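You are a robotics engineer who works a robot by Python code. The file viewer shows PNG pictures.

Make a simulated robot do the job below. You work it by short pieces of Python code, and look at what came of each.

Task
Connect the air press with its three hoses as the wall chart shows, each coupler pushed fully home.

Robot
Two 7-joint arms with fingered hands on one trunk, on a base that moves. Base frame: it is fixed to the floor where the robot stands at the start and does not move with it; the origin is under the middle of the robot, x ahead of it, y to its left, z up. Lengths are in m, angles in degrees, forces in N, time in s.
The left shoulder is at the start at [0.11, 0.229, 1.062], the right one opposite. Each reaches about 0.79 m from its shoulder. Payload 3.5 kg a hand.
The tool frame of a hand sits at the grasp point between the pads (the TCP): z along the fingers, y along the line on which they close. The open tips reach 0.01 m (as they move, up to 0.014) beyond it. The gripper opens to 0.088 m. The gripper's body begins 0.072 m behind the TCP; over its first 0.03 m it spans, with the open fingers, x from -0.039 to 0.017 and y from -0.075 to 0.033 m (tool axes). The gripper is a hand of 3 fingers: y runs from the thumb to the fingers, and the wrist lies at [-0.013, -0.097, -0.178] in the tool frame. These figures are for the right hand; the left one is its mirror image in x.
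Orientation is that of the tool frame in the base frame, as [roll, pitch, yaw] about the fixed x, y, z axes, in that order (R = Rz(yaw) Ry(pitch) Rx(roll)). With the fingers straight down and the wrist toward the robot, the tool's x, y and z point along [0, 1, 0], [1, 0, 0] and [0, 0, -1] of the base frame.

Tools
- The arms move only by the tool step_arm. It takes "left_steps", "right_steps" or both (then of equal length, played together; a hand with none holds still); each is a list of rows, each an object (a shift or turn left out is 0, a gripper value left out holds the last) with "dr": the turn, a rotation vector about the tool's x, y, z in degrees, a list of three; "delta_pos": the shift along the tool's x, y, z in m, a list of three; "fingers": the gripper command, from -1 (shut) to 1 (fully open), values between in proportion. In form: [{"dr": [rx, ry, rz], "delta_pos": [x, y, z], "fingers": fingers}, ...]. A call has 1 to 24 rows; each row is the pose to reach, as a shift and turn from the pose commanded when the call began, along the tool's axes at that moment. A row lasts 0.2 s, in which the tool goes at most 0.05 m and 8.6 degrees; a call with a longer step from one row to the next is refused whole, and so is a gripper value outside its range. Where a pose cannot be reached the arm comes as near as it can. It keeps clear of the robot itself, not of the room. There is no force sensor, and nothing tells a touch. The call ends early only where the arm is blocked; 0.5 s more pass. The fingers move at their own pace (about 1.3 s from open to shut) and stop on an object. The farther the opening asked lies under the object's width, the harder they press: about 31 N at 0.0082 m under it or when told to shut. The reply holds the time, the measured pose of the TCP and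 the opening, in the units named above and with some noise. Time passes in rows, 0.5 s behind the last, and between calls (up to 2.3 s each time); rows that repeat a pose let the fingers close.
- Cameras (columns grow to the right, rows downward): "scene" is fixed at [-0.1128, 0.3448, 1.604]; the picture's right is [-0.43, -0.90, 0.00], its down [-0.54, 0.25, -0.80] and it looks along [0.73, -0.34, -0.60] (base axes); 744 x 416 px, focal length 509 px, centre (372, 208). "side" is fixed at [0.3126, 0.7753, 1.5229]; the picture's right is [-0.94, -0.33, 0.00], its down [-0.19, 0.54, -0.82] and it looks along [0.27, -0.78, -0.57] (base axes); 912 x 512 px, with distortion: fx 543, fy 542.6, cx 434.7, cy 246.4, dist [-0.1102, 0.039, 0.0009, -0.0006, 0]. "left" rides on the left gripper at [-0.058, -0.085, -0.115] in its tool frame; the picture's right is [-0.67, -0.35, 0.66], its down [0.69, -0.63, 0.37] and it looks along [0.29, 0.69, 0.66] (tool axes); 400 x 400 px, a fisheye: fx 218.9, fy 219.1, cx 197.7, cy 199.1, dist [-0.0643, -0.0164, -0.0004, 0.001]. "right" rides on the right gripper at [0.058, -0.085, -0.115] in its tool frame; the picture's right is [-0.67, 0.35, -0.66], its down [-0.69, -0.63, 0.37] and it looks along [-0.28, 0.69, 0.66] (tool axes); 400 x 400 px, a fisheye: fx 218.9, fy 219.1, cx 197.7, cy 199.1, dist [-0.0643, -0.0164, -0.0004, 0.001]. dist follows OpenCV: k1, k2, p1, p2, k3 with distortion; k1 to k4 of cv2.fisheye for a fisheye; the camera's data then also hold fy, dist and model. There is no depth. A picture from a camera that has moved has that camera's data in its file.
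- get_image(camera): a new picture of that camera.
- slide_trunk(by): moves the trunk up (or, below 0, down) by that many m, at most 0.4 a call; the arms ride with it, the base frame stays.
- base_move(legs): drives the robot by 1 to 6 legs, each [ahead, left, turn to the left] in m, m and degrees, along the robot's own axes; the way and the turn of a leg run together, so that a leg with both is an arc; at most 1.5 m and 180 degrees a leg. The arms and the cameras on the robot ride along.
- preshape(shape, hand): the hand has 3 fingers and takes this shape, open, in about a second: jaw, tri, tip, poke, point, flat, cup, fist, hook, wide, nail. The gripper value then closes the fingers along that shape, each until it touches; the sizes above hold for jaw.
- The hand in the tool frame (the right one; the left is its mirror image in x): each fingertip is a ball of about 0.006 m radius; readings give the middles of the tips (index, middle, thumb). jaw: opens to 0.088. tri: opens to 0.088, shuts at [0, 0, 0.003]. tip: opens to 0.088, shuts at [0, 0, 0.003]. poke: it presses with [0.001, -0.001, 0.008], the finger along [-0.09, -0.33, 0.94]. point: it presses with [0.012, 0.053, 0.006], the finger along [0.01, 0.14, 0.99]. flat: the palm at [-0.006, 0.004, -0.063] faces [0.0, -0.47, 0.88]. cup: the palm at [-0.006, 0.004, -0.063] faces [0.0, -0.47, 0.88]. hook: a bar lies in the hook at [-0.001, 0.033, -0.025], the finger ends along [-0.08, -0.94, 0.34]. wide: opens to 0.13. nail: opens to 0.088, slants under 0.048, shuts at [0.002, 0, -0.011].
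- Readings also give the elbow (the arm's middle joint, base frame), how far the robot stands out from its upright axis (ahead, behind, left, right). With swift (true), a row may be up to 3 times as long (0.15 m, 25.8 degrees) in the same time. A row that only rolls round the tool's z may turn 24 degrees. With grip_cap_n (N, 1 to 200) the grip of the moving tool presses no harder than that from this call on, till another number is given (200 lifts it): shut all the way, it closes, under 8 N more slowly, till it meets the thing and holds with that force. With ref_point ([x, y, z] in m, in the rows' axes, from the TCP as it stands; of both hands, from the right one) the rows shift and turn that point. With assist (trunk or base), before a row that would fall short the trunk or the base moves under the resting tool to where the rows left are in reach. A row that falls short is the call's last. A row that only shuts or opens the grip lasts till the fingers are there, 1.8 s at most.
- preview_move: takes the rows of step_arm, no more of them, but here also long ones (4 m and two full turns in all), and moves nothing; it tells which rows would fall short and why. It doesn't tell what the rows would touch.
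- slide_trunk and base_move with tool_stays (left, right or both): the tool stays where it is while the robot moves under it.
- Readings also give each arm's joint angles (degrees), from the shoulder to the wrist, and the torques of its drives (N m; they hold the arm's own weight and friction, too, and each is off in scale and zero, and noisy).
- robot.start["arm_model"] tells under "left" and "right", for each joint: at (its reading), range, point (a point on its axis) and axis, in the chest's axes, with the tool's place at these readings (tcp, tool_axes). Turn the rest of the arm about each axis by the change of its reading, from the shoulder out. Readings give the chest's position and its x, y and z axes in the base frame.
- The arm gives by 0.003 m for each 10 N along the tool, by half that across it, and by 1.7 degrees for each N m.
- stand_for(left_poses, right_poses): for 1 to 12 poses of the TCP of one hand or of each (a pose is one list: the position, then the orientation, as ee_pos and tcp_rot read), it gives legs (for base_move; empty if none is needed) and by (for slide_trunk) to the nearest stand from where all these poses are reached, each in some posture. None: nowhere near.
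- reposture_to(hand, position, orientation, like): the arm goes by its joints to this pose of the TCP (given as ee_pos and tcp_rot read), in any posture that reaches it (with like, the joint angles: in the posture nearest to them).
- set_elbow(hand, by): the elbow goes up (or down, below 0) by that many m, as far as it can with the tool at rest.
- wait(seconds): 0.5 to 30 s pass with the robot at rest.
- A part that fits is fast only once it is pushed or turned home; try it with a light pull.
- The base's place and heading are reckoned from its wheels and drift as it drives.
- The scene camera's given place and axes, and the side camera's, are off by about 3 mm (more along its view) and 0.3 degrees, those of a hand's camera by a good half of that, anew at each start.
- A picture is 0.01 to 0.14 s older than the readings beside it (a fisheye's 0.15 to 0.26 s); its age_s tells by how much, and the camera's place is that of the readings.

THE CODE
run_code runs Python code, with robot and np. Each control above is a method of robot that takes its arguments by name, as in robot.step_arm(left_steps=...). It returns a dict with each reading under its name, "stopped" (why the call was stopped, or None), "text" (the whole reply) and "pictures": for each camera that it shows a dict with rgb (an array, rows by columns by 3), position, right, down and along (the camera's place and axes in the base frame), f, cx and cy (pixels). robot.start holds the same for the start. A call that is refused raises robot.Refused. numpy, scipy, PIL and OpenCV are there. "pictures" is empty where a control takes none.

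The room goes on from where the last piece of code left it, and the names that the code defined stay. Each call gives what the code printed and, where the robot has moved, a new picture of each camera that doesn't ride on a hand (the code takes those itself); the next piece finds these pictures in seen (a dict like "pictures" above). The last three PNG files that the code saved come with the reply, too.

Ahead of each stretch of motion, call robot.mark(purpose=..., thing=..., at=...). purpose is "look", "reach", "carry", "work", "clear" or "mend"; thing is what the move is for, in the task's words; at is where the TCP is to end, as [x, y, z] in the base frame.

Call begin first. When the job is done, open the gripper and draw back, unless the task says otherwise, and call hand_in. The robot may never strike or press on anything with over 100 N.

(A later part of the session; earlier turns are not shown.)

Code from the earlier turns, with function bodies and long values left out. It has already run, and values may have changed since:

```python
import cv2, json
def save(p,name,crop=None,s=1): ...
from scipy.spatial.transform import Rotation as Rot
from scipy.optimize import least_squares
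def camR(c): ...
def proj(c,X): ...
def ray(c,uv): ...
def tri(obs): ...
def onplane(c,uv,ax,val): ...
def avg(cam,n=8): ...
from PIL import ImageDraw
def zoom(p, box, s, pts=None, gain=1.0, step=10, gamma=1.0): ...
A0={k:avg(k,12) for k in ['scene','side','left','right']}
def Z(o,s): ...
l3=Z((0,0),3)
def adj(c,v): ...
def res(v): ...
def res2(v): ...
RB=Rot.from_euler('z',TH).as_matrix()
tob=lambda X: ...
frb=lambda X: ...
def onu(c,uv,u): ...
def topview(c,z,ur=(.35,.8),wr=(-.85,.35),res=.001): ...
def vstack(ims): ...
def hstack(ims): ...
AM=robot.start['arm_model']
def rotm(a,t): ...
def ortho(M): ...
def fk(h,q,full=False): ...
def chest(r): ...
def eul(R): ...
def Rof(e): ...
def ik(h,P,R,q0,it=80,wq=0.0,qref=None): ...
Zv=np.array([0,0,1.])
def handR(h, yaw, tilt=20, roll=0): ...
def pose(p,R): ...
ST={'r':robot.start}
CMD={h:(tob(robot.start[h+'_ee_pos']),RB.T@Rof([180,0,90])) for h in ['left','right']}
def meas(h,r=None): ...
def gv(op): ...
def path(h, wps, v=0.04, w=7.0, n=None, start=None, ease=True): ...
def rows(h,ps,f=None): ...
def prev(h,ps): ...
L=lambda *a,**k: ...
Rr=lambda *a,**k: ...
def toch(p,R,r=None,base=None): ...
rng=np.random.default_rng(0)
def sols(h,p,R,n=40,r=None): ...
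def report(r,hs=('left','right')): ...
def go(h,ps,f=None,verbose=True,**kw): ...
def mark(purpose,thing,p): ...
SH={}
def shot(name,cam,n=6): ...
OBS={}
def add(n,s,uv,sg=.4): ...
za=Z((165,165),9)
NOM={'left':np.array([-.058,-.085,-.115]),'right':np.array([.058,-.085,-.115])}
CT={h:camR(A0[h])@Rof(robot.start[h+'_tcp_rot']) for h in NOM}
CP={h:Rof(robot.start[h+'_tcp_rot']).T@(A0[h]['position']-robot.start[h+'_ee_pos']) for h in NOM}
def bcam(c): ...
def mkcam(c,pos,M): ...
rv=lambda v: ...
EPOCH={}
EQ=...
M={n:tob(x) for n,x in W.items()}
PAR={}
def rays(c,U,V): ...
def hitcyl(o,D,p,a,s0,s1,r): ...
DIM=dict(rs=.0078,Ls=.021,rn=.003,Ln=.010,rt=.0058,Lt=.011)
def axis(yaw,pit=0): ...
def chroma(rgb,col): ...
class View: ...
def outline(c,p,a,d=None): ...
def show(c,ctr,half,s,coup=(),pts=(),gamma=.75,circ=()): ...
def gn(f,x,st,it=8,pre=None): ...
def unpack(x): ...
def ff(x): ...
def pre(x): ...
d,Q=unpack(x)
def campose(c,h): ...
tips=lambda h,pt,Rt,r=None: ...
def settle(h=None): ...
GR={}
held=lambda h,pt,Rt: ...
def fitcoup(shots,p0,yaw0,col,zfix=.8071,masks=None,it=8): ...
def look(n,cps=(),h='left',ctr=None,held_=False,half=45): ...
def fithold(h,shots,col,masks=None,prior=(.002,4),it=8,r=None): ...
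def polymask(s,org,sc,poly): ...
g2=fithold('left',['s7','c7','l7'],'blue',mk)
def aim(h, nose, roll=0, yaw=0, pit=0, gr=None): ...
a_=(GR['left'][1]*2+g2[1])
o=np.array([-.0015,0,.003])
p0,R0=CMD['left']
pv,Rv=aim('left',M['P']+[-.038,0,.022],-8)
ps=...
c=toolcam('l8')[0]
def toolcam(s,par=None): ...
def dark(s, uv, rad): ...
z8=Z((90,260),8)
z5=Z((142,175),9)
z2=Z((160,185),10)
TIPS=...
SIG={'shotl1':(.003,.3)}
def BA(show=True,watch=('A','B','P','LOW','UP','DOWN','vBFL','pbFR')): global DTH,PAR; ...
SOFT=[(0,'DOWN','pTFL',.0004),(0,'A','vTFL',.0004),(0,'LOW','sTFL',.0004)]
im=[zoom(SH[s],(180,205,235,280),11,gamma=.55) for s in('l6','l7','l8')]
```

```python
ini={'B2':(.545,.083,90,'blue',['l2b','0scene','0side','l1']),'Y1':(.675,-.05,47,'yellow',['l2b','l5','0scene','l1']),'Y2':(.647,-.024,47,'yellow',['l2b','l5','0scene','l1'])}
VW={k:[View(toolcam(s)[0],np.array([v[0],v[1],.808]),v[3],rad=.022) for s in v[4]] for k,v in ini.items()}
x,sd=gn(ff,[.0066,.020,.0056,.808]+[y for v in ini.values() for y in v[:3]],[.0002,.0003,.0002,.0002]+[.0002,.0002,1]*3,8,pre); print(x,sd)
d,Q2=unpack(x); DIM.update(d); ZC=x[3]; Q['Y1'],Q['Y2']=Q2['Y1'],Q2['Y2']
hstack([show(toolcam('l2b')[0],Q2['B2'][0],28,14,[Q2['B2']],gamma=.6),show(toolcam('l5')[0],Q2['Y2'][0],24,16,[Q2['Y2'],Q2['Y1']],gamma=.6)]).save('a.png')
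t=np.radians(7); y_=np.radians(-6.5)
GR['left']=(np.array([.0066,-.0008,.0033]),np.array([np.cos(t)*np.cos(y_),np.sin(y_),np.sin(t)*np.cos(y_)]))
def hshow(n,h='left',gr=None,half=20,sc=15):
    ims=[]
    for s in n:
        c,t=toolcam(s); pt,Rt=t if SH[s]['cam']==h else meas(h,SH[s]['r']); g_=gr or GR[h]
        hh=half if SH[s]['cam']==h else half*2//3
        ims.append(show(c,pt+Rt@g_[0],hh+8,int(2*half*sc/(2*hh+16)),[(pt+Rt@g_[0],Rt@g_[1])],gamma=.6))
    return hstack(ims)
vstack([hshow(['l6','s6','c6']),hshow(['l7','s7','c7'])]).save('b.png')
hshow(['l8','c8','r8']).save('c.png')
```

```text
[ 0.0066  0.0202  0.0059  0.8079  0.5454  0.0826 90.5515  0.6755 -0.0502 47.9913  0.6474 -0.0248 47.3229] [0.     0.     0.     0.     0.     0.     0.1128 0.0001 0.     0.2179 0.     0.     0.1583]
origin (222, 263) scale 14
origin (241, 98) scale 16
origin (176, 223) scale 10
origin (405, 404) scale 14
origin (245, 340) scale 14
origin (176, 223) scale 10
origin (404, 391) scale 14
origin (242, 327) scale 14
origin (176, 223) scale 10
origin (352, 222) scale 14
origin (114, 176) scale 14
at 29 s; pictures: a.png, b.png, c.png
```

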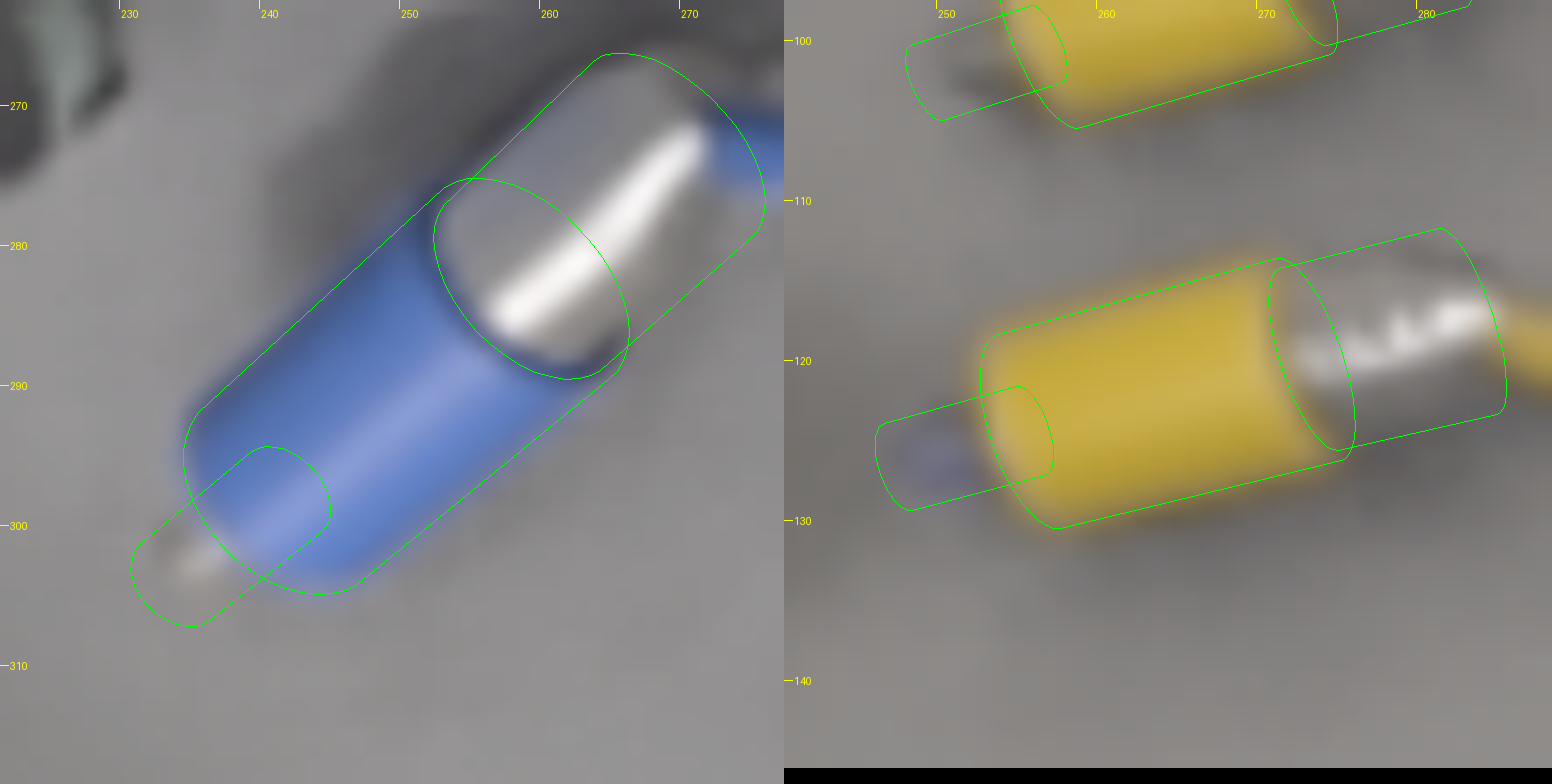

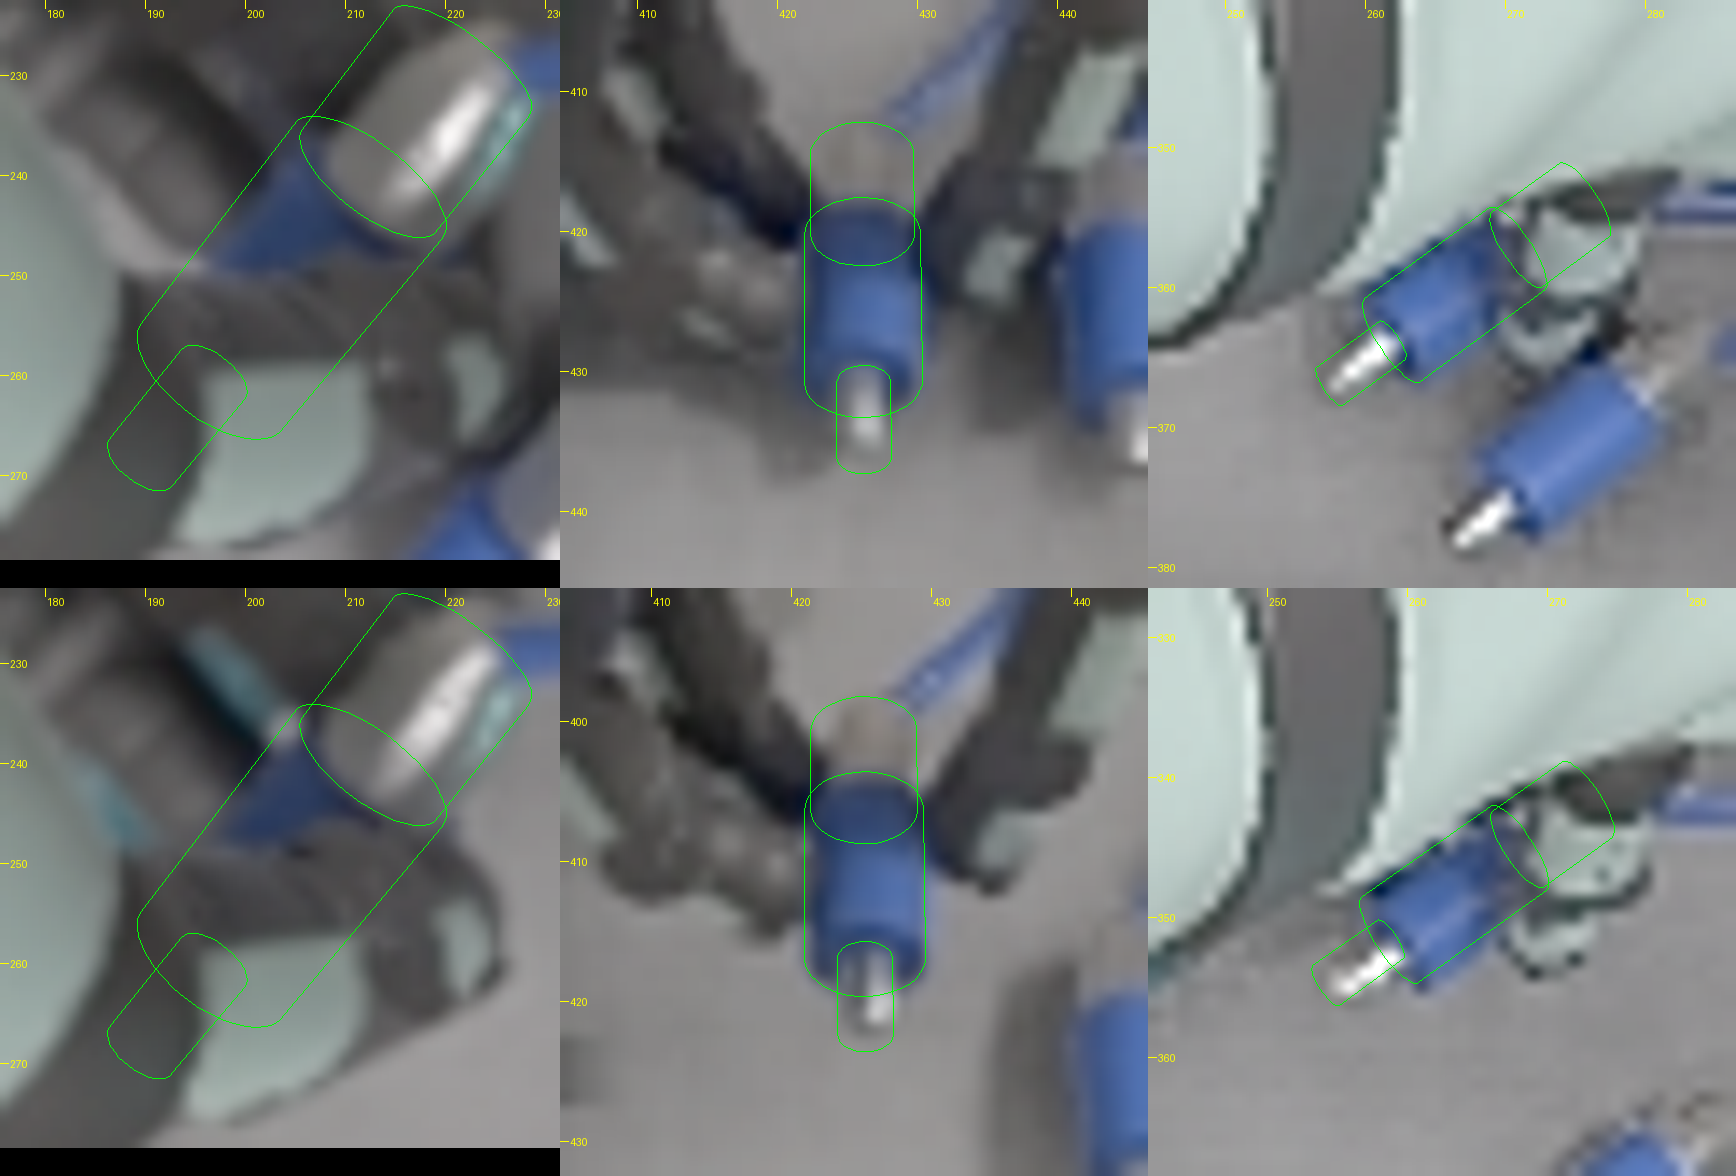

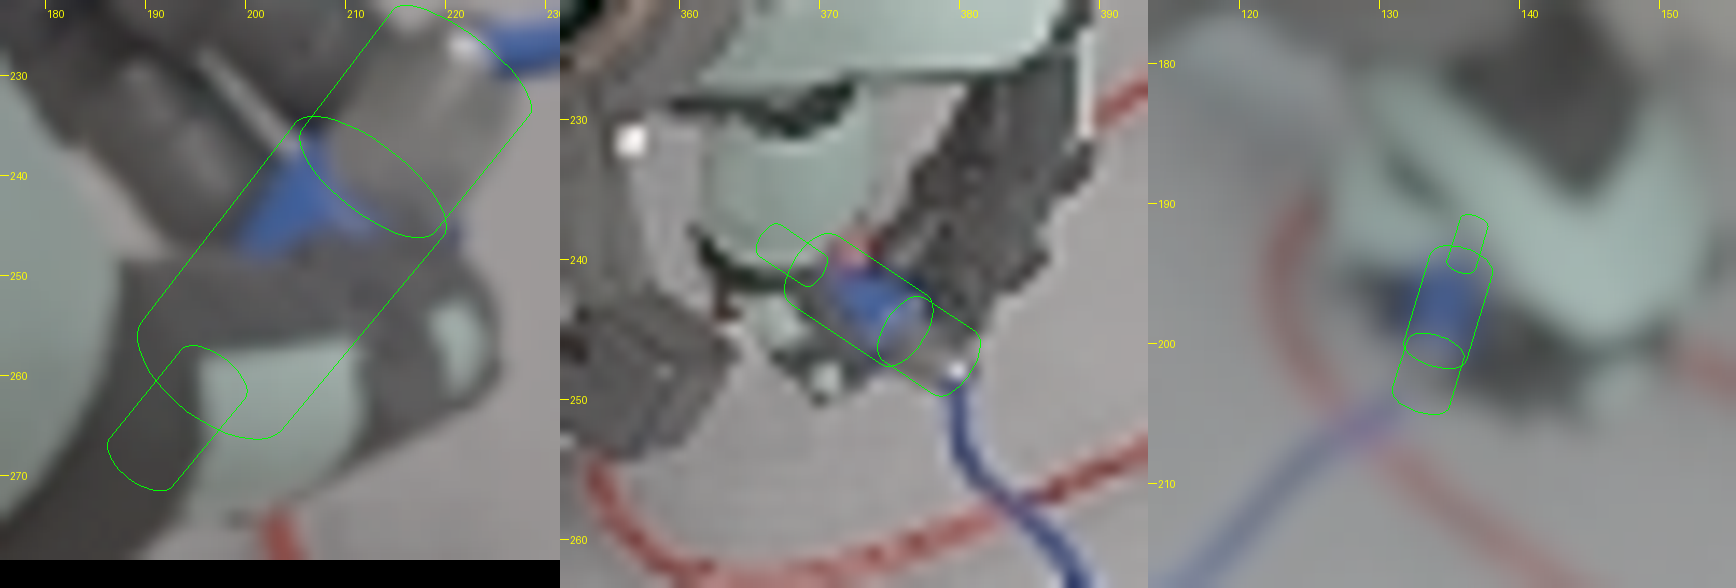

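```python
from scipy.optimize import minimize
def armpts(h,q,r=None):
    cp,cR=chest(r or ST['r']); P,R,pts,ax=fk(h,q,True); return tob(cp+cR@P),RB.T@cR@R,tob(cp+pts@cR.T)
def camat(h,p,R): return mkcam(A0[h],p+R@(CP[h]+PAR[h][:3]),CT[h]@R.T)
HP=np.array([[0,-.05,.003],[0,.055,0],[0,.06,-.035],[0,.025,-.075],[-.013,-.055,-.122],[-.013,-.097,-.178],[.058,-.085,-.12]]); HR=np.array([.012,.015,.018,.025,.05,.055,.025])
def handpts(h,p,R): return p+(HP*[1 if h=='right' else -1,1,1])@R.T
def boxd(X,lo,hi):
    d=np.maximum(np.array(lo)-X,X-np.array(hi)); return np.linalg.norm(np.maximum(d,0),axis=-1)+np.minimum(d.max(-1),0)
BOX=[([.45,-.77,0],[.77,.3,.802]),([.765,-2,0],[2,2,3]),([-2,-2,0],[2,-.765,3]),([.67,-.63,.8],[.74,-.519,.88]),([.685,-.61,.8],[.77,-.53,.95]),([.67,-.276,.8],[.74,-.133,.877]),([.685,-.262,.8],[.725,-.146,.913]),([.641,.087,.9],[.7,.143,1.053]),([.634,.069,.9],[.75,.163,.925]),([.614,.046,.8],[.76,.186,.818])]
def clear(X,rad): return np.min([boxd(X,*b) for b in BOX],0)-rad
def limbs(h,q,r=None):
    p,R,pts=armpts(h,q,r); t=np.linspace(0,1,5)[:,None]
    return np.vstack([handpts(h,p,R),pts[3]+t*(pts[5]-pts[3]),pts[1]+t*(pts[3]-pts[1])]),np.r_[HR,[.06]*10]
tgt=M['P']+[-.008,0,0]; qr=np.array(ST['r']['right_joint angles']); rg=np.array(AM['right']['range'])
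pl,Rl=aim('left',M['P'],-8); LH=handpts('left',pl,Rl); Rnow=CMD['right'][1]
def cost(q):
    p,R,pts=armpts('right',q); c=camat('right',p,R); d=c['position']-tgt; D=np.linalg.norm(d); d/=D
    uv=proj(c,tgt)[0]; X,rad=limbs('right',q); hinge=lambda x:np.maximum(x,0)
    return np.r_[(D-.2)/.06,(np.degrees(np.arcsin(-d[0]))-14)/5,(np.degrees(np.arctan2(d[2],-d[1]))-20)/8,
      hinge(min(uv[0]-165,uv[1]-125))/5,hinge(uv[1]-240)/5,hinge(np.linalg.norm(uv-200)-145)/5,hinge(.04-clear(X,rad))/.005,
      hinge(.09-np.linalg.norm(X[:7,None]-LH[None],axis=2).min())/.01,hinge(45-q[3])/4,hinge(q-rg[:,1]+15)/5,hinge(rg[:,0]+15-q)/5,np.degrees(Rot.from_matrix(R@Rnow.T).magnitude())/60,(q-qr)/150]
out=[]
for i in range(10):
    so=least_squares(cost,np.clip(qr+rng.normal(0,35,7)-[50,0,-30,0,0,0,0],rg[:,0]+1,rg[:,1]-1),max_nfev=60); out.append((so.cost,so.x))
for cs,q in sorted(out,key=lambda x:x[0])[:5]:
    p,R,pts=armpts('right',q); c=camat('right',p,R); print(round(cs,2),q.round(),'tcp',p.round(3),'cam',c['position'].round(3),'elbow',pts[3].round(2),'uv',proj(c,tgt)[0].round(),'rot',np.degrees(Rot.from_matrix(R@Rnow.T).as_rotvec()).round(),'z',R[:,2].round(2),'y',R[:,1].round(2))
```

```text
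3.25 [  84.   42.  -66.   45.  -46.  107. -125.] tcp [ 0.554 -0.294  0.928] cam [ 0.605 -0.445  0.926] elbow [ 0.25 -0.46  0.97] uv [138.  91.] rot [107.  76. -50.] z [0.13 0.83 0.54] y [-0.1   0.56 -0.83]
3.25 [  80.   41.  -55.   45.  -56.  109. -122.] tcp [ 0.553 -0.294  0.928] cam [ 0.605 -0.444  0.925] elbow [ 0.25 -0.45  0.95] uv [135.  91.] rot [106.  76. -51.] z [0.14 0.83 0.54] y [-0.11  0.55 -0.83]
3.26 [  77.   38.  -44.   45.  -66.  111. -119.] tcp [ 0.555 -0.294  0.928] cam [ 0.605 -0.444  0.926] elbow [ 0.24 -0.45  0.94] uv [137.  91.] rot [107.  76. -50.] z [0.14 0.83 0.54] y [-0.1   0.56 -0.83]
3.31 [  73.   31.  -23.   45.  -90.  119. -117.] tcp [ 0.554 -0.294  0.928] cam [ 0.605 -0.444  0.926] elbow [ 0.25 -0.43  0.91] uv [137.  92.] rot [107.  76. -50.] z [0.14 0.83 0.54] y [-0.1   0.56 -0.83]
3.86 [ 88.  43. -56.  45. -34.  52.  -1.] tcp [ 0.706 -0.384  0.966] cam [ 0.588 -0.477  0.918] elbow [ 0.26 -0.46  1.  ] uv [156.  61.] rot [-74. -59.  90.] z [ 0.99  0.09 -0.13] y [-0.08  1.    0.06]
at 29 s; pictures: none, as the robot has not moved
```

```python
DIM.update(rs=.0067,Ls=.020,rn=.0024,Ln=.009,rt=.0057,Lt=.012)
def mkg(x,y,z,yaw,tilt):
    t=np.radians(tilt); y_=np.radians(yaw); return np.array([x,y,z])/1000,np.array([np.cos(t)*np.cos(y_),np.sin(y_),np.sin(t)*np.cos(y_)])
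def outline(c,p,a,d=None):
    d=d or DIM; e1=np.cross(a,Zv); e1/=np.linalg.norm(e1); e2=np.cross(a,e1); h=d['Ls']/2; t=np.linspace(0,2*np.pi,40); out=[]
    for prof in [[(-h,d['rs']),(h,d['rs'])],[(h,d['rn']),(h+d['Ln']-.0015,d['rn']),(h+d['Ln'],.001)],[(-h,d['rt']),(-h-.007,.0052),(-h-.0135,.003)]]:
        q=np.vstack([proj(c,p+a*s+r*(np.outer(np.cos(t),e1)+np.outer(np.sin(t),e2))) for s,r in prof])
        out.append(cv2.convexHull(q.astype('f4'))[:,0])
    return out
GR['left']=mkg(5.6,-1.6,4.2,-9.5,8.2)
vstack([hshow(['l6','s6','c6'],gr=mkg(6.6,-1.8,4.0,-4.1,7)),hshow(['l7','s7','c7'],gr=mkg(5.8,-1.65,4.15,-8.2,7.9))]).save('b.png')
hshow(['l8','c8'],half=24,sc=18).save('c.png')
hstack([show(toolcam('l2b')[0],Q2['B2'][0],28,14,[Q2['B2']],gamma=.6),show(toolcam('l1')[0],Q2['B2'][0],22,18,[Q2['B2']],gamma=.6)]).save('a.png')
```

```text
origin (178, 224) scale 10
origin (406, 405) scale 14
origin (246, 340) scale 14
origin (178, 223) scale 10
origin (405, 391) scale 14
origin (243, 328) scale 14
origin (175, 219) scale 13
origin (349, 220) scale 18
origin (222, 263) scale 14
origin (275, 217) scale 18
at 29 s; pictures: b.png, c.png, a.png
```

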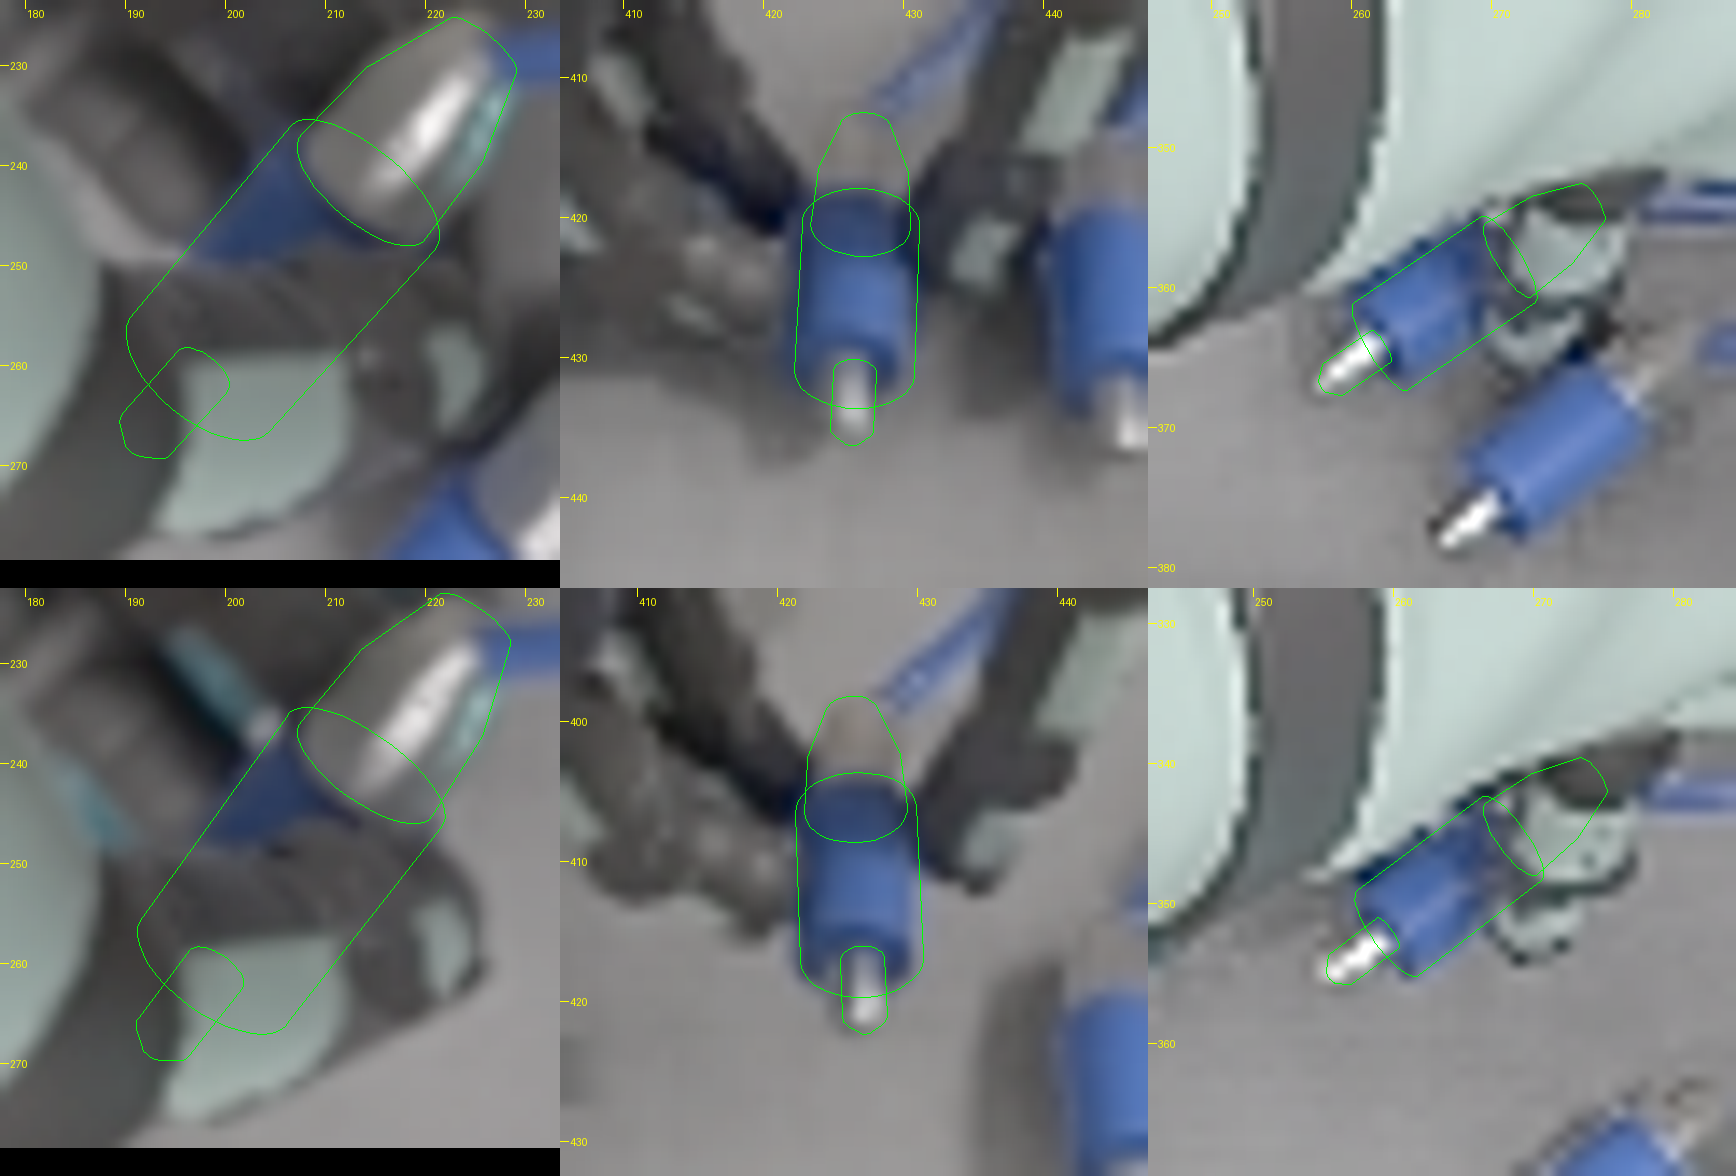

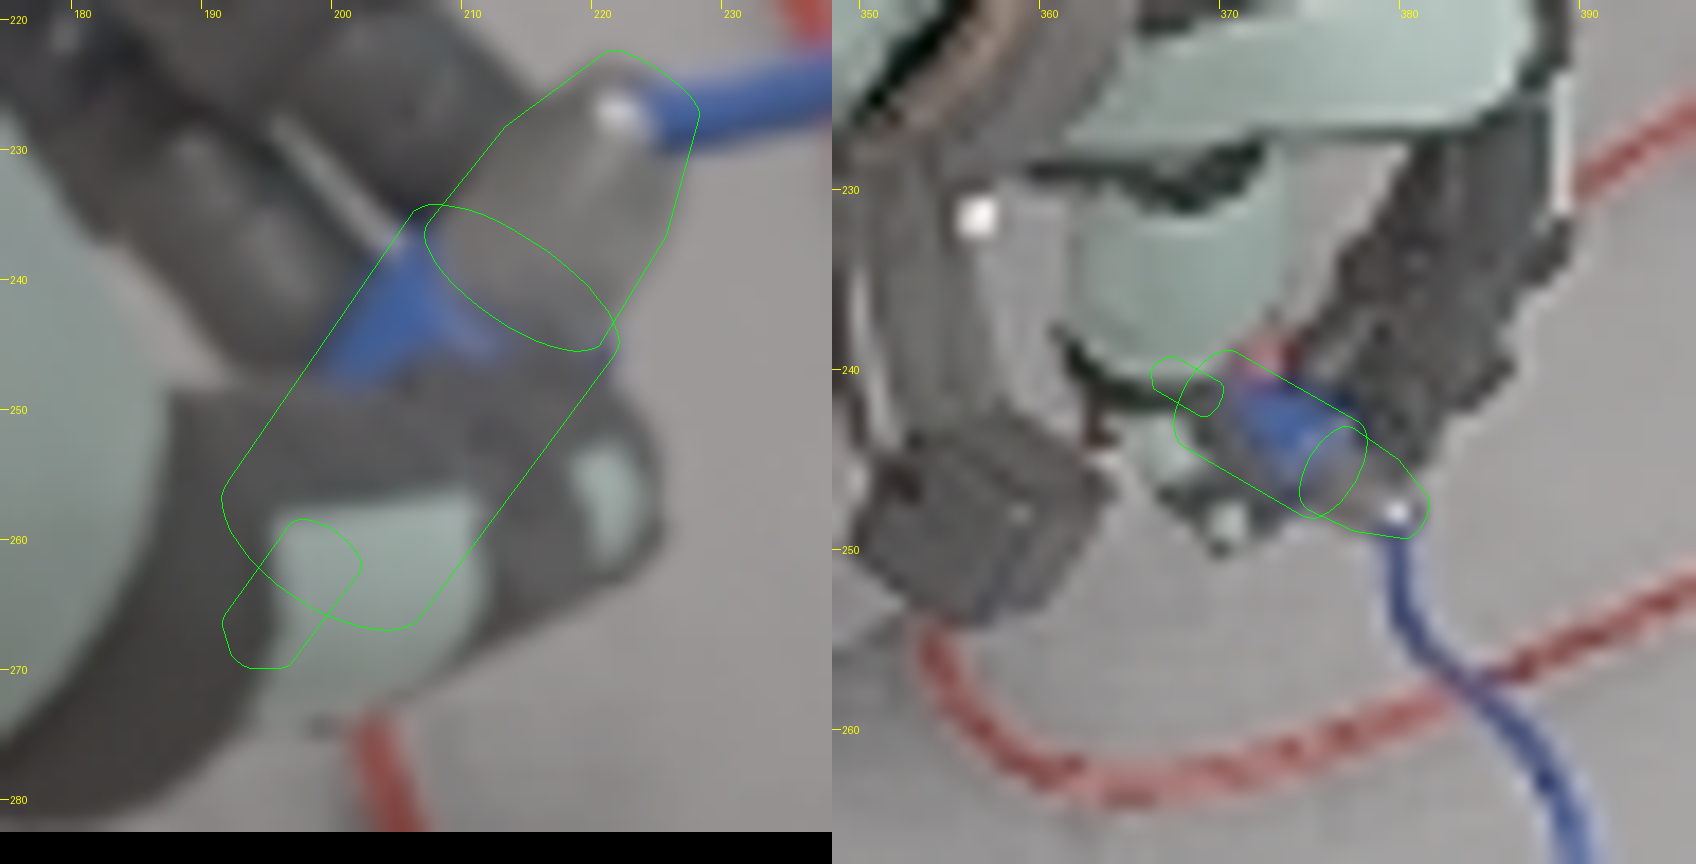

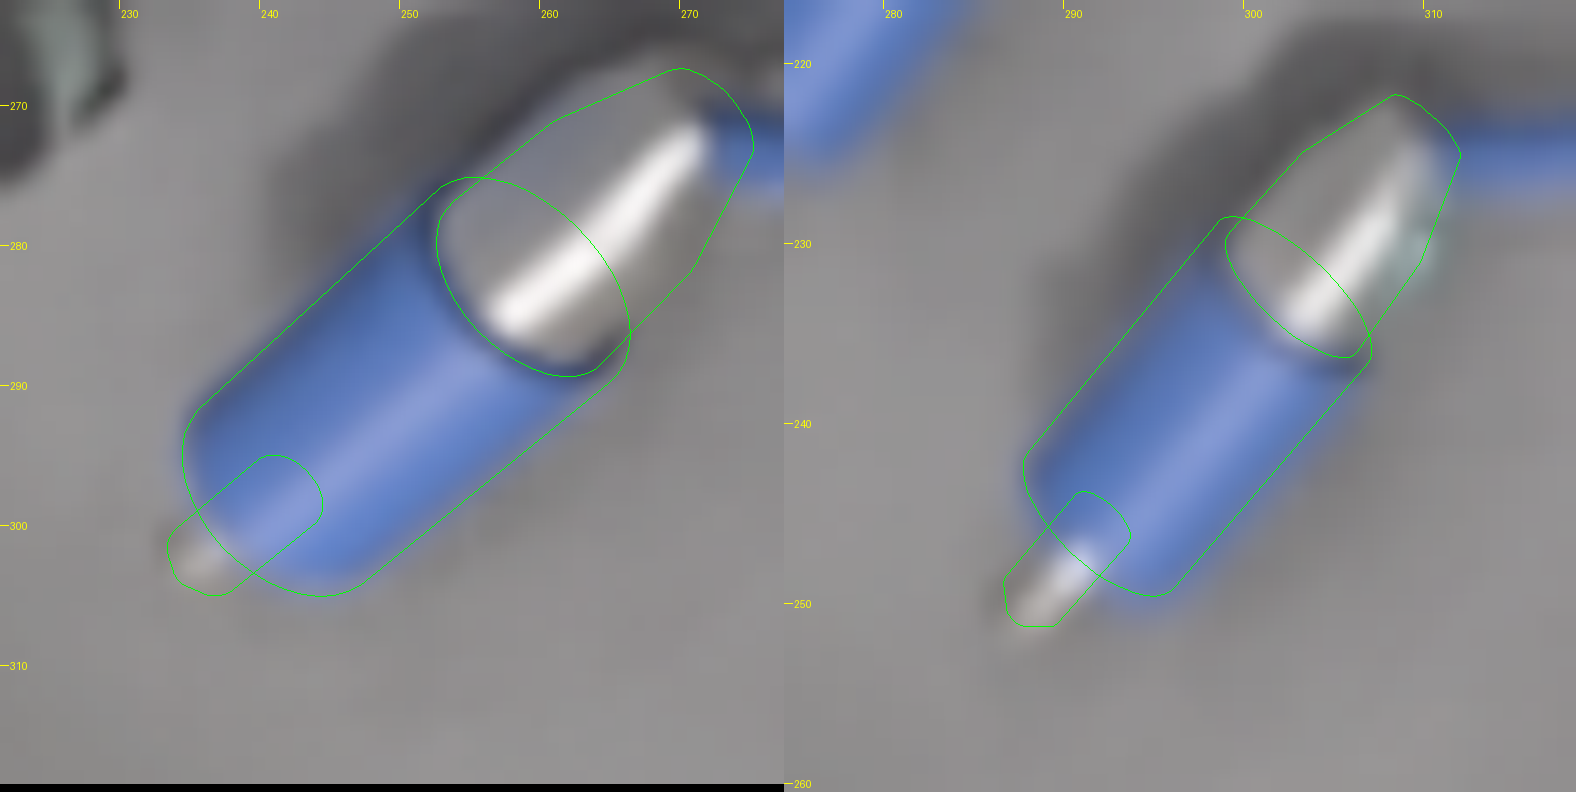

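```python
DIM.update(Ln=.0095)
GR['left']=mkg(5.6,-1.85,4.45,-10.3,8.8)
def offs(h):
    p,R=meas(h); return p-CMD[h][0],R@CMD[h][1].T
def comp(h,pr,o=None):
    o=o or offs(h); return pr[0]-o[0],o[1].T@pr[1]
def nose(h,t=None):
    pt,Rt=t or meas(h); c0,a0=GR[h]; a=Rt@a0
    return pt+Rt@c0+a*(DIM['Ls']/2+DIM['Ln']),np.degrees([np.arctan2(a[1],a[0]),np.arcsin(a[2])])
ROLL=-8
ps=path('left',[comp('left',aim('left',M['P']+[-.014,0,.003],ROLL)),comp('left',aim('left',M['P']+[-.003,0,0],ROLL))],v=.015)
r=go('left',ps,verbose=False); settle(); report(ST['r'],['left'])
n_,an=nose('left'); print('nose-port mm',(n_-M['P'])*1000,an)
shot('l9','left'); shot('c9','scene'); shot('s9','side'); c=toolcam('l9')[0]
for k in 'AB':
    q=proj(c,M[k])[0]; print(k,q,dark('l9',q,5)-q)
hshow(['l9','c9','s9'],half=20,sc=15).save('a.png'); save(SH['l9'],'b.png',None,3)
```

```text
left t 30.5 tcp [ 0.6412 -0.2524  0.8432] err mm [-1.8  0.8  2.5] rot err [-0.1  0.3  0.2] open 0.0072 
  q [93.4, 31.6, -59.7, 56.8, 115.5, -63.9, -28.8] elbow [0.487 0.11  1.002] tq [15.28, 4.4, 5.17, 1.12, 0.19, 0.47, 0.04] 
  tips [[-0.0045, 0.0102, 0.0041], [0.0088, 0.0088, 0.0029], [-0.0004, -0.0113, 0.0027]]
nose-port mm [-3.0527  0.6824 -0.5124] [ 0.1732 -0.0726]
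A [217.376  322.5929] [1.2781 0.7366]
B [250.8598 379.26  ] [1.6267 0.5777]
origin (179, 223) scale 10
origin (341, 223) scale 14
origin (363, 259) scale 14
at 31 s; pictures: scene, side, a.png, b.png
```

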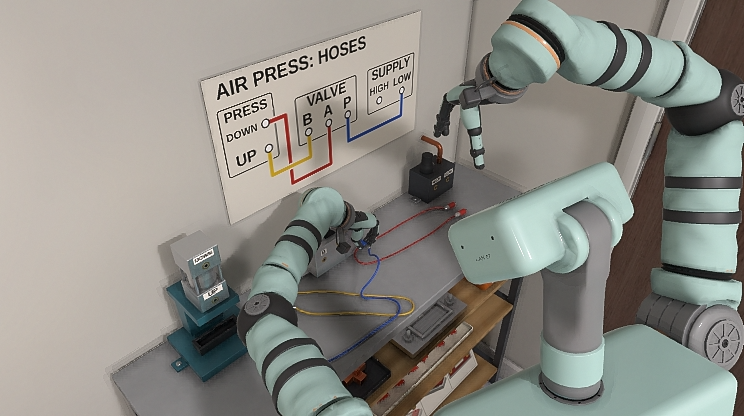

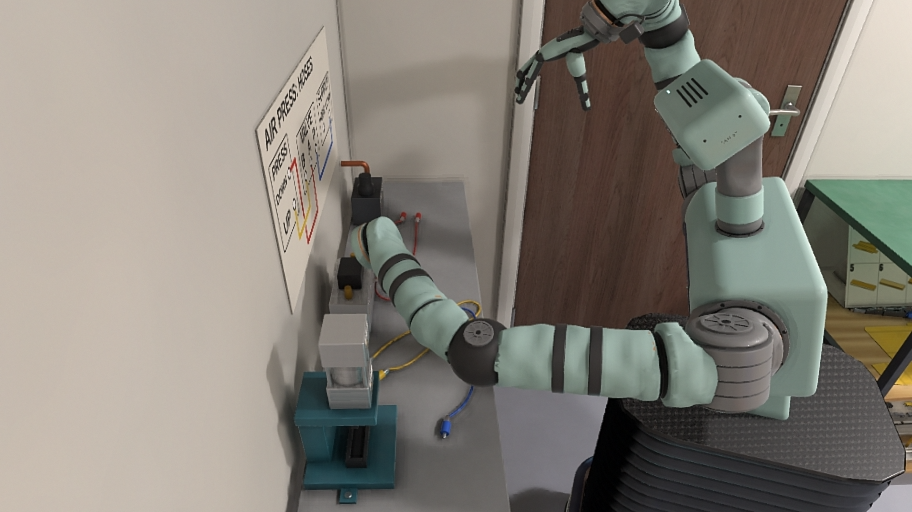

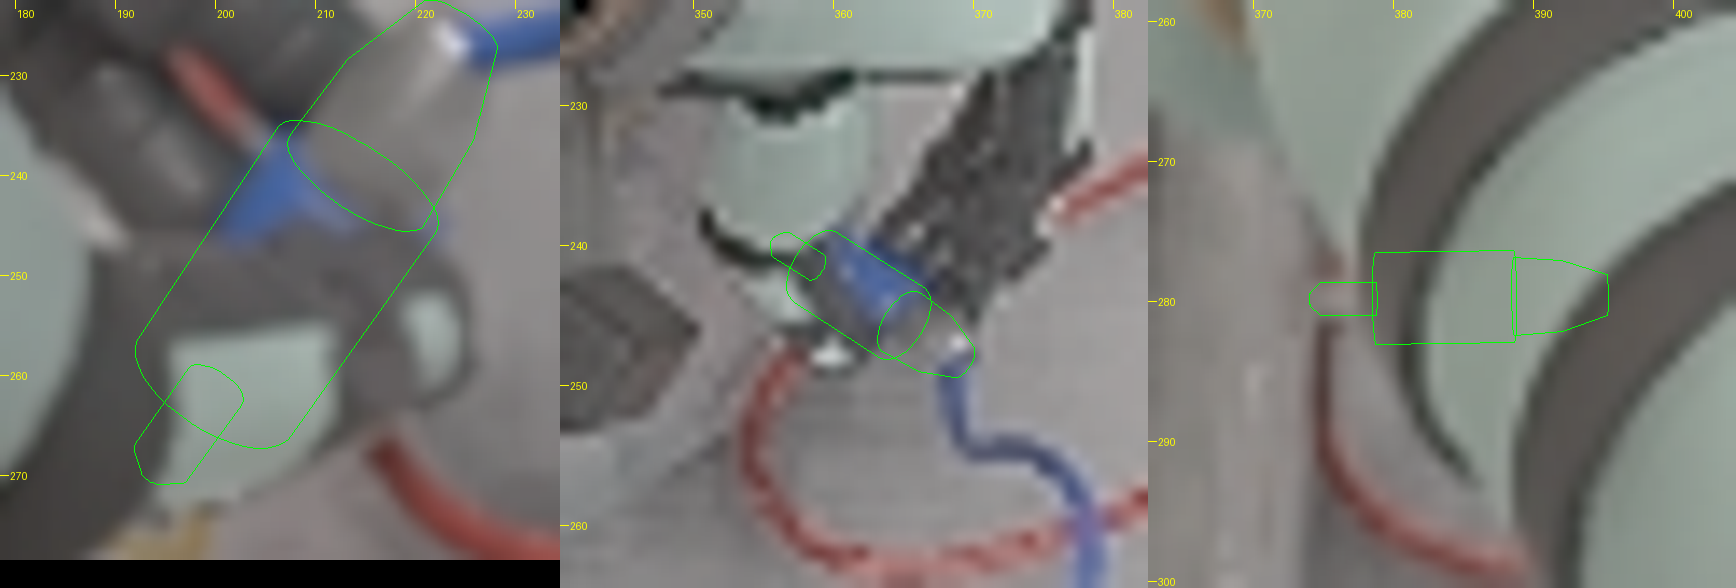

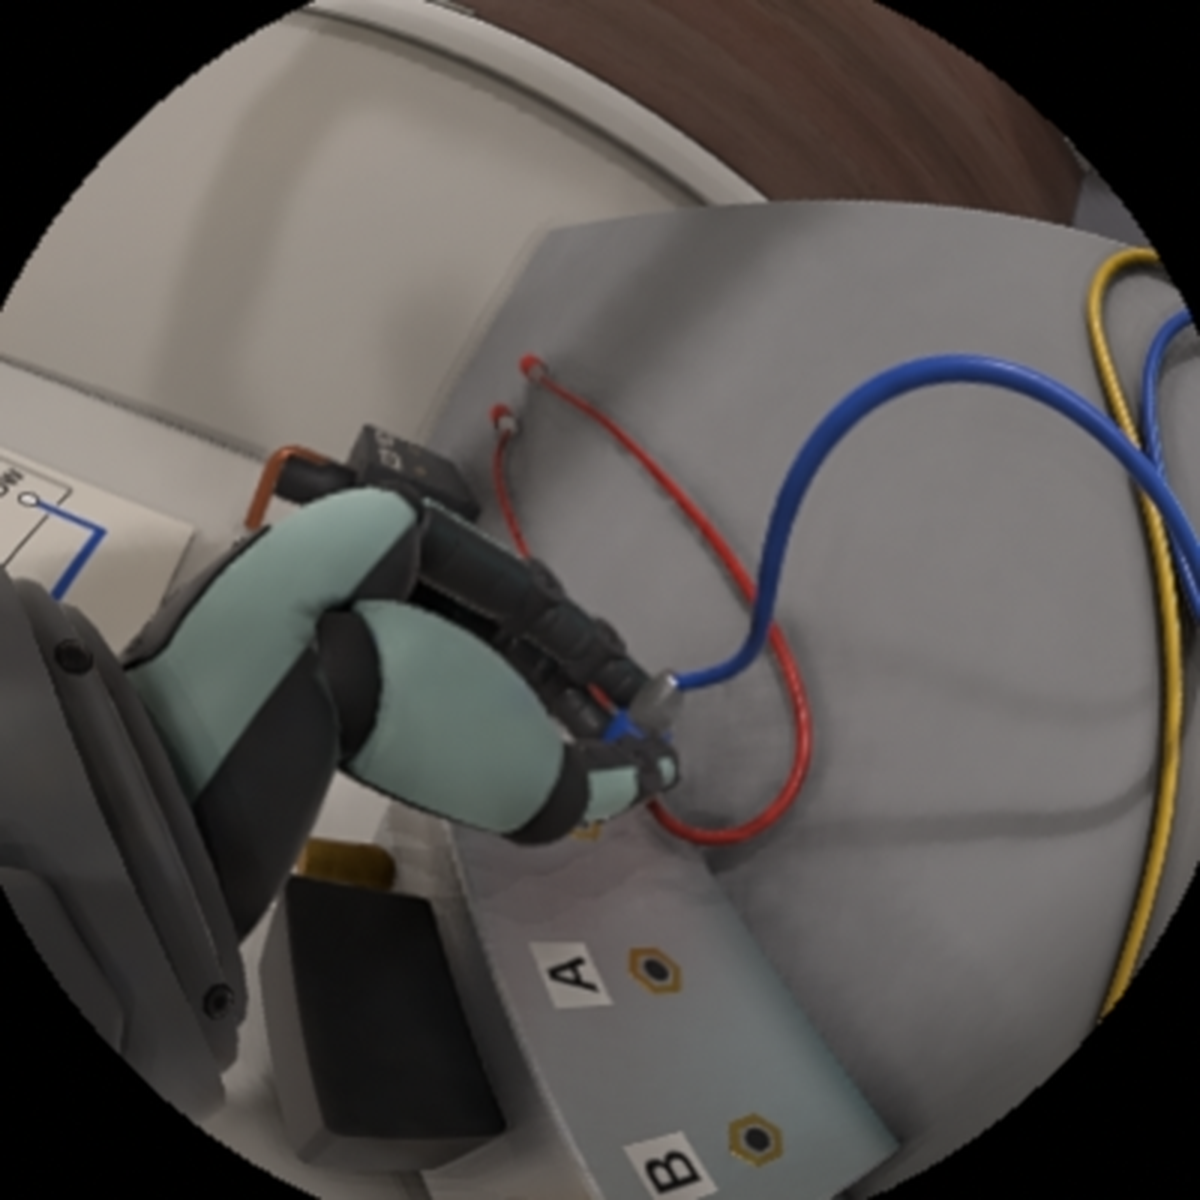

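```python
c=toolcam('l9')[0]
for k in 'AB': add(k,'l9',dark('l9',proj(c,M[k])[0],5),.2)
add('vBFL','l9',l3(902,1143),.8)
BA(watch=('A','B','P'))
print('nose-port mm',(nose('left',toolcam('l9')[1])[0]-M['P'])*1000)
def cmp(ss,h='left',gr=None,box=(188,214,234,276),sc=13,g=.55):
    ims=[]
    for s in ss:
        c,(pt,Rt)=toolcam(s); im=zoom(SH[s],box,sc,gamma=g); d=ImageDraw.Draw(im); g_=gr or GR[h]
        for o in outline(c,pt+Rt@g_[0],Rt@g_[1]):
            u=[((x-box[0])*sc,(y-box[1])*sc) for x,y in o]; d.line(u+u[:1],fill=(0,255,0))
        ims.append(im)
    return hstack(ims)
cmp(['l7','l8','l9']).save('a.png')
c=toolcam('l9')[0]; show(c,M['P'],22,22,[held('left',*toolcam('l9')[1])],circ=[(M['P'],.003),(M['P'],.007)],gamma=.6).save('b.png')
```

```text
cost 42.3 dth 0.08
scene [ 0.4  1.6 -0.1] [0.13 0.09 0.12]
side [ 1.6 -1.2  1.4] [0.07 0.18 0.23]
left [-1.2  3.4  1. ] [ 0.03  0.   -0.07]
right [ 0.  -0.7 -2.2] [-0.01  0.09  0.05]
shot0left [ 0.1 -0.1 -0. ] [-0.02 -0.05 -0.02]
shot0right [-0.  0.  0.] [ 0.01 -0.   -0.01]
shotl1 [ 0.2 -0.3  1.2] [0.06 0.05 0.01]
shotl2b [ 0.1 -0.   0. ] [-0. -0.  0.]
shotl4 [-0.3  0.3 -0.2] [0.02 0.05 0.04]
shotl5 [ 0.2 -0.1  0.1] [0.   0.01 0.01]
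shotl8 [-0.1  0.3 -0.2] [-0.02  0.02  0.04]
shotl9 [ 0.1 -0.4  0.2] [ 0.02 -0.01 -0.03]
pbFL [0.6135 0.1846 0.8178] {'0left': [-0.9, -0.4]}
B [ 0.6698 -0.1555  0.8401] {}
A [ 0.6699 -0.2038  0.8401] {}
P [ 0.67   -0.2521  0.8401] {}
sTFL [ 0.6703 -0.5188  0.8794] {'0scene': [1.2, 1.0]}
tips [[0.8, 0.1], [-0.9, 0.5], [-1.3, -2.5], [1.1, 3.2], [0.2, -1.0], [-0.7, -1.1]]
nose-port mm [-2.7242 -0.3295 -0.2862]
origin (170, 251) scale 22
at 31 s; pictures: a.png, b.png
```

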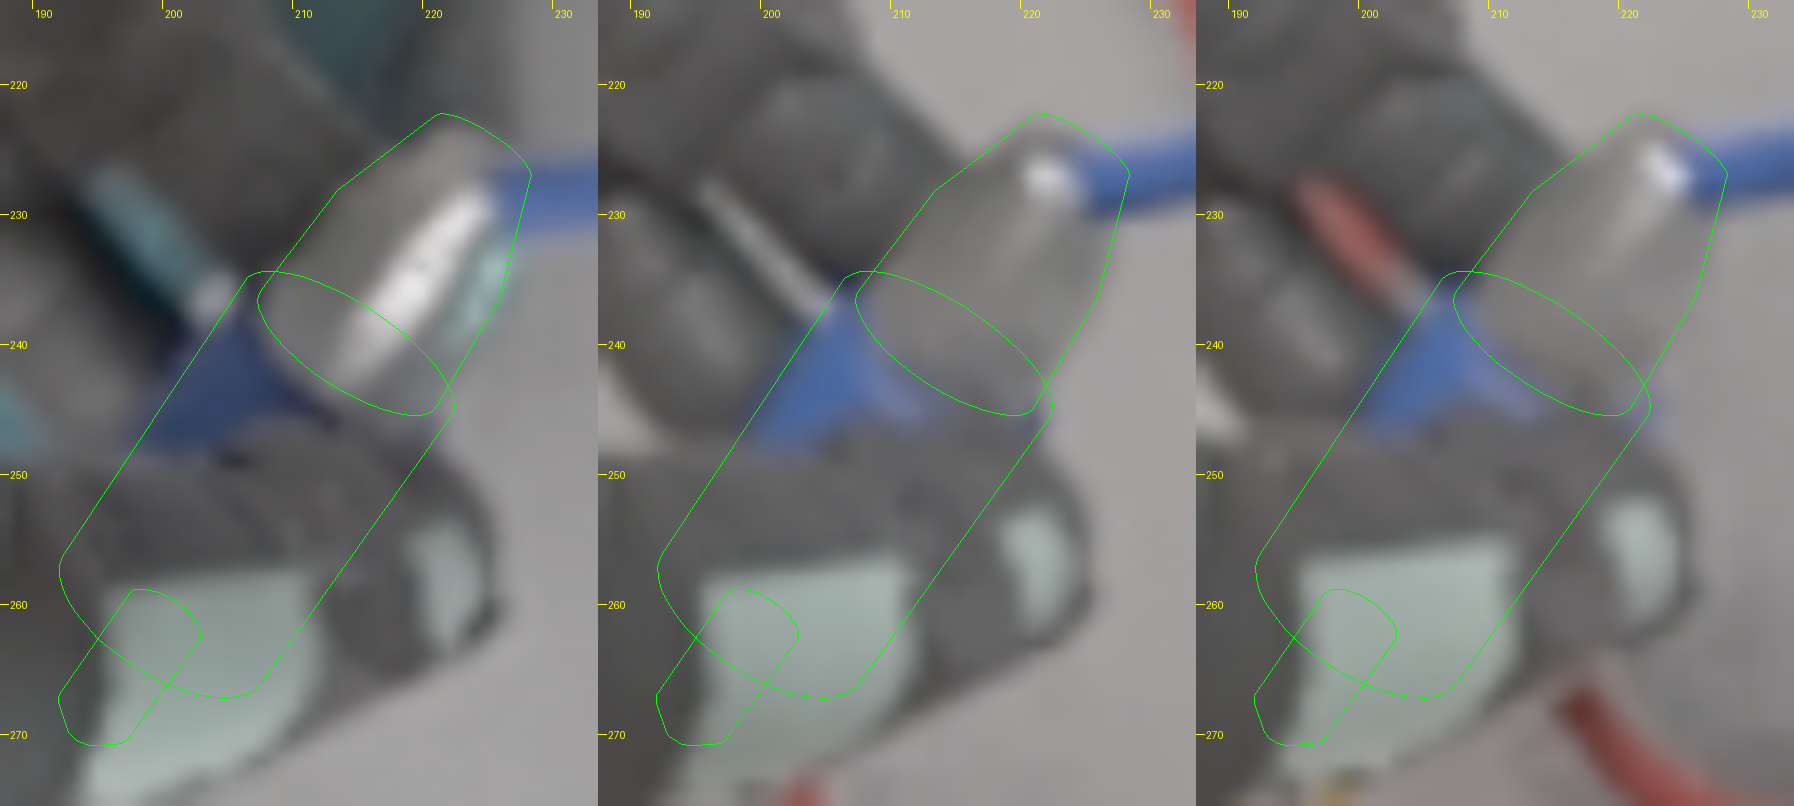

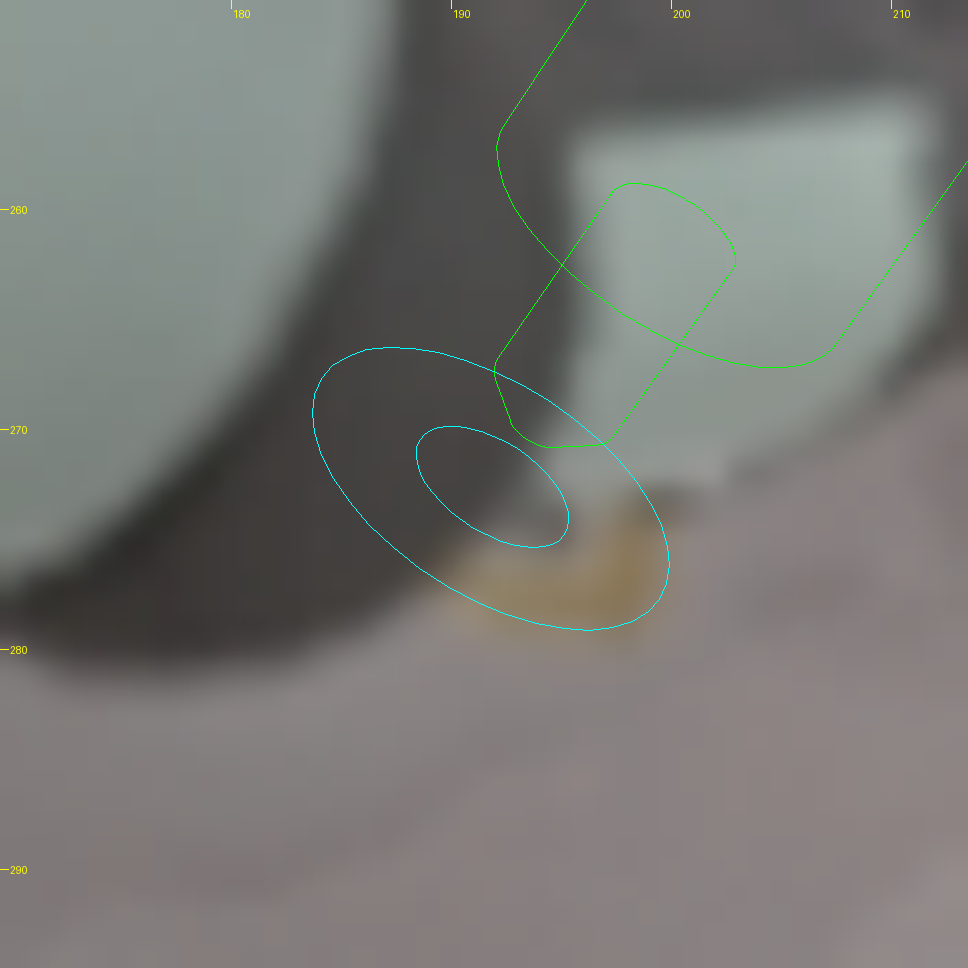

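```python
GR['left']=mkg(5.1,-1.7,5.3,-10.3,8.8)
def err(h,k,s):
    n_,an=nose(h,toolcam(s)[1]); return n_-M[k]
e=err('left','P','l9'); print(e*1000)
mark('work','blue hose coupler into valve port P',meas('left')[0]+[.013,0,0])
p0,R0=CMD['left']; lat=-e*[0,1,1]
r=go('left',[(p0+lat+[x,0,0],R0) for x in(.0005,.003,.0055,-e[0]+.004,-e[0]+.004)])
shot('l10','left'); print('nose-port',err('left','P','l10')*1000)
cmp(['l9','l10']).save('a.png')
shot('c10','scene'); shot('s10','side'); hshow(['c10','s10'],half=20,sc=18).save('b.png')
```

```text
[-3.1085 -0.5123 -1.1883]
left t 31.8 tcp [ 0.6472 -0.2535  0.8474] err mm [-2.9 -0.8  5.5] rot err [-0.1  0.3  0. ] open 0.0064 
  q [93.7, 30.5, -59.0, 53.8, 116.7, -65.0, -30.7] elbow [0.484 0.102 1.001] tq [14.43, 6.83, 4.81, -1.03, -1.02, 0.57, -0.25] 
  tips [[-0.0064, 0.0105, 0.0039], [0.009, 0.0075, 0.0028], [-0.0015, -0.0101, 0.0014]]
nose-port [ 2.7696 -1.2881  2.787 ]
origin (340, 220) scale 17
origin (360, 257) scale 17
at 32 s; pictures: scene, side, a.png, b.png
```

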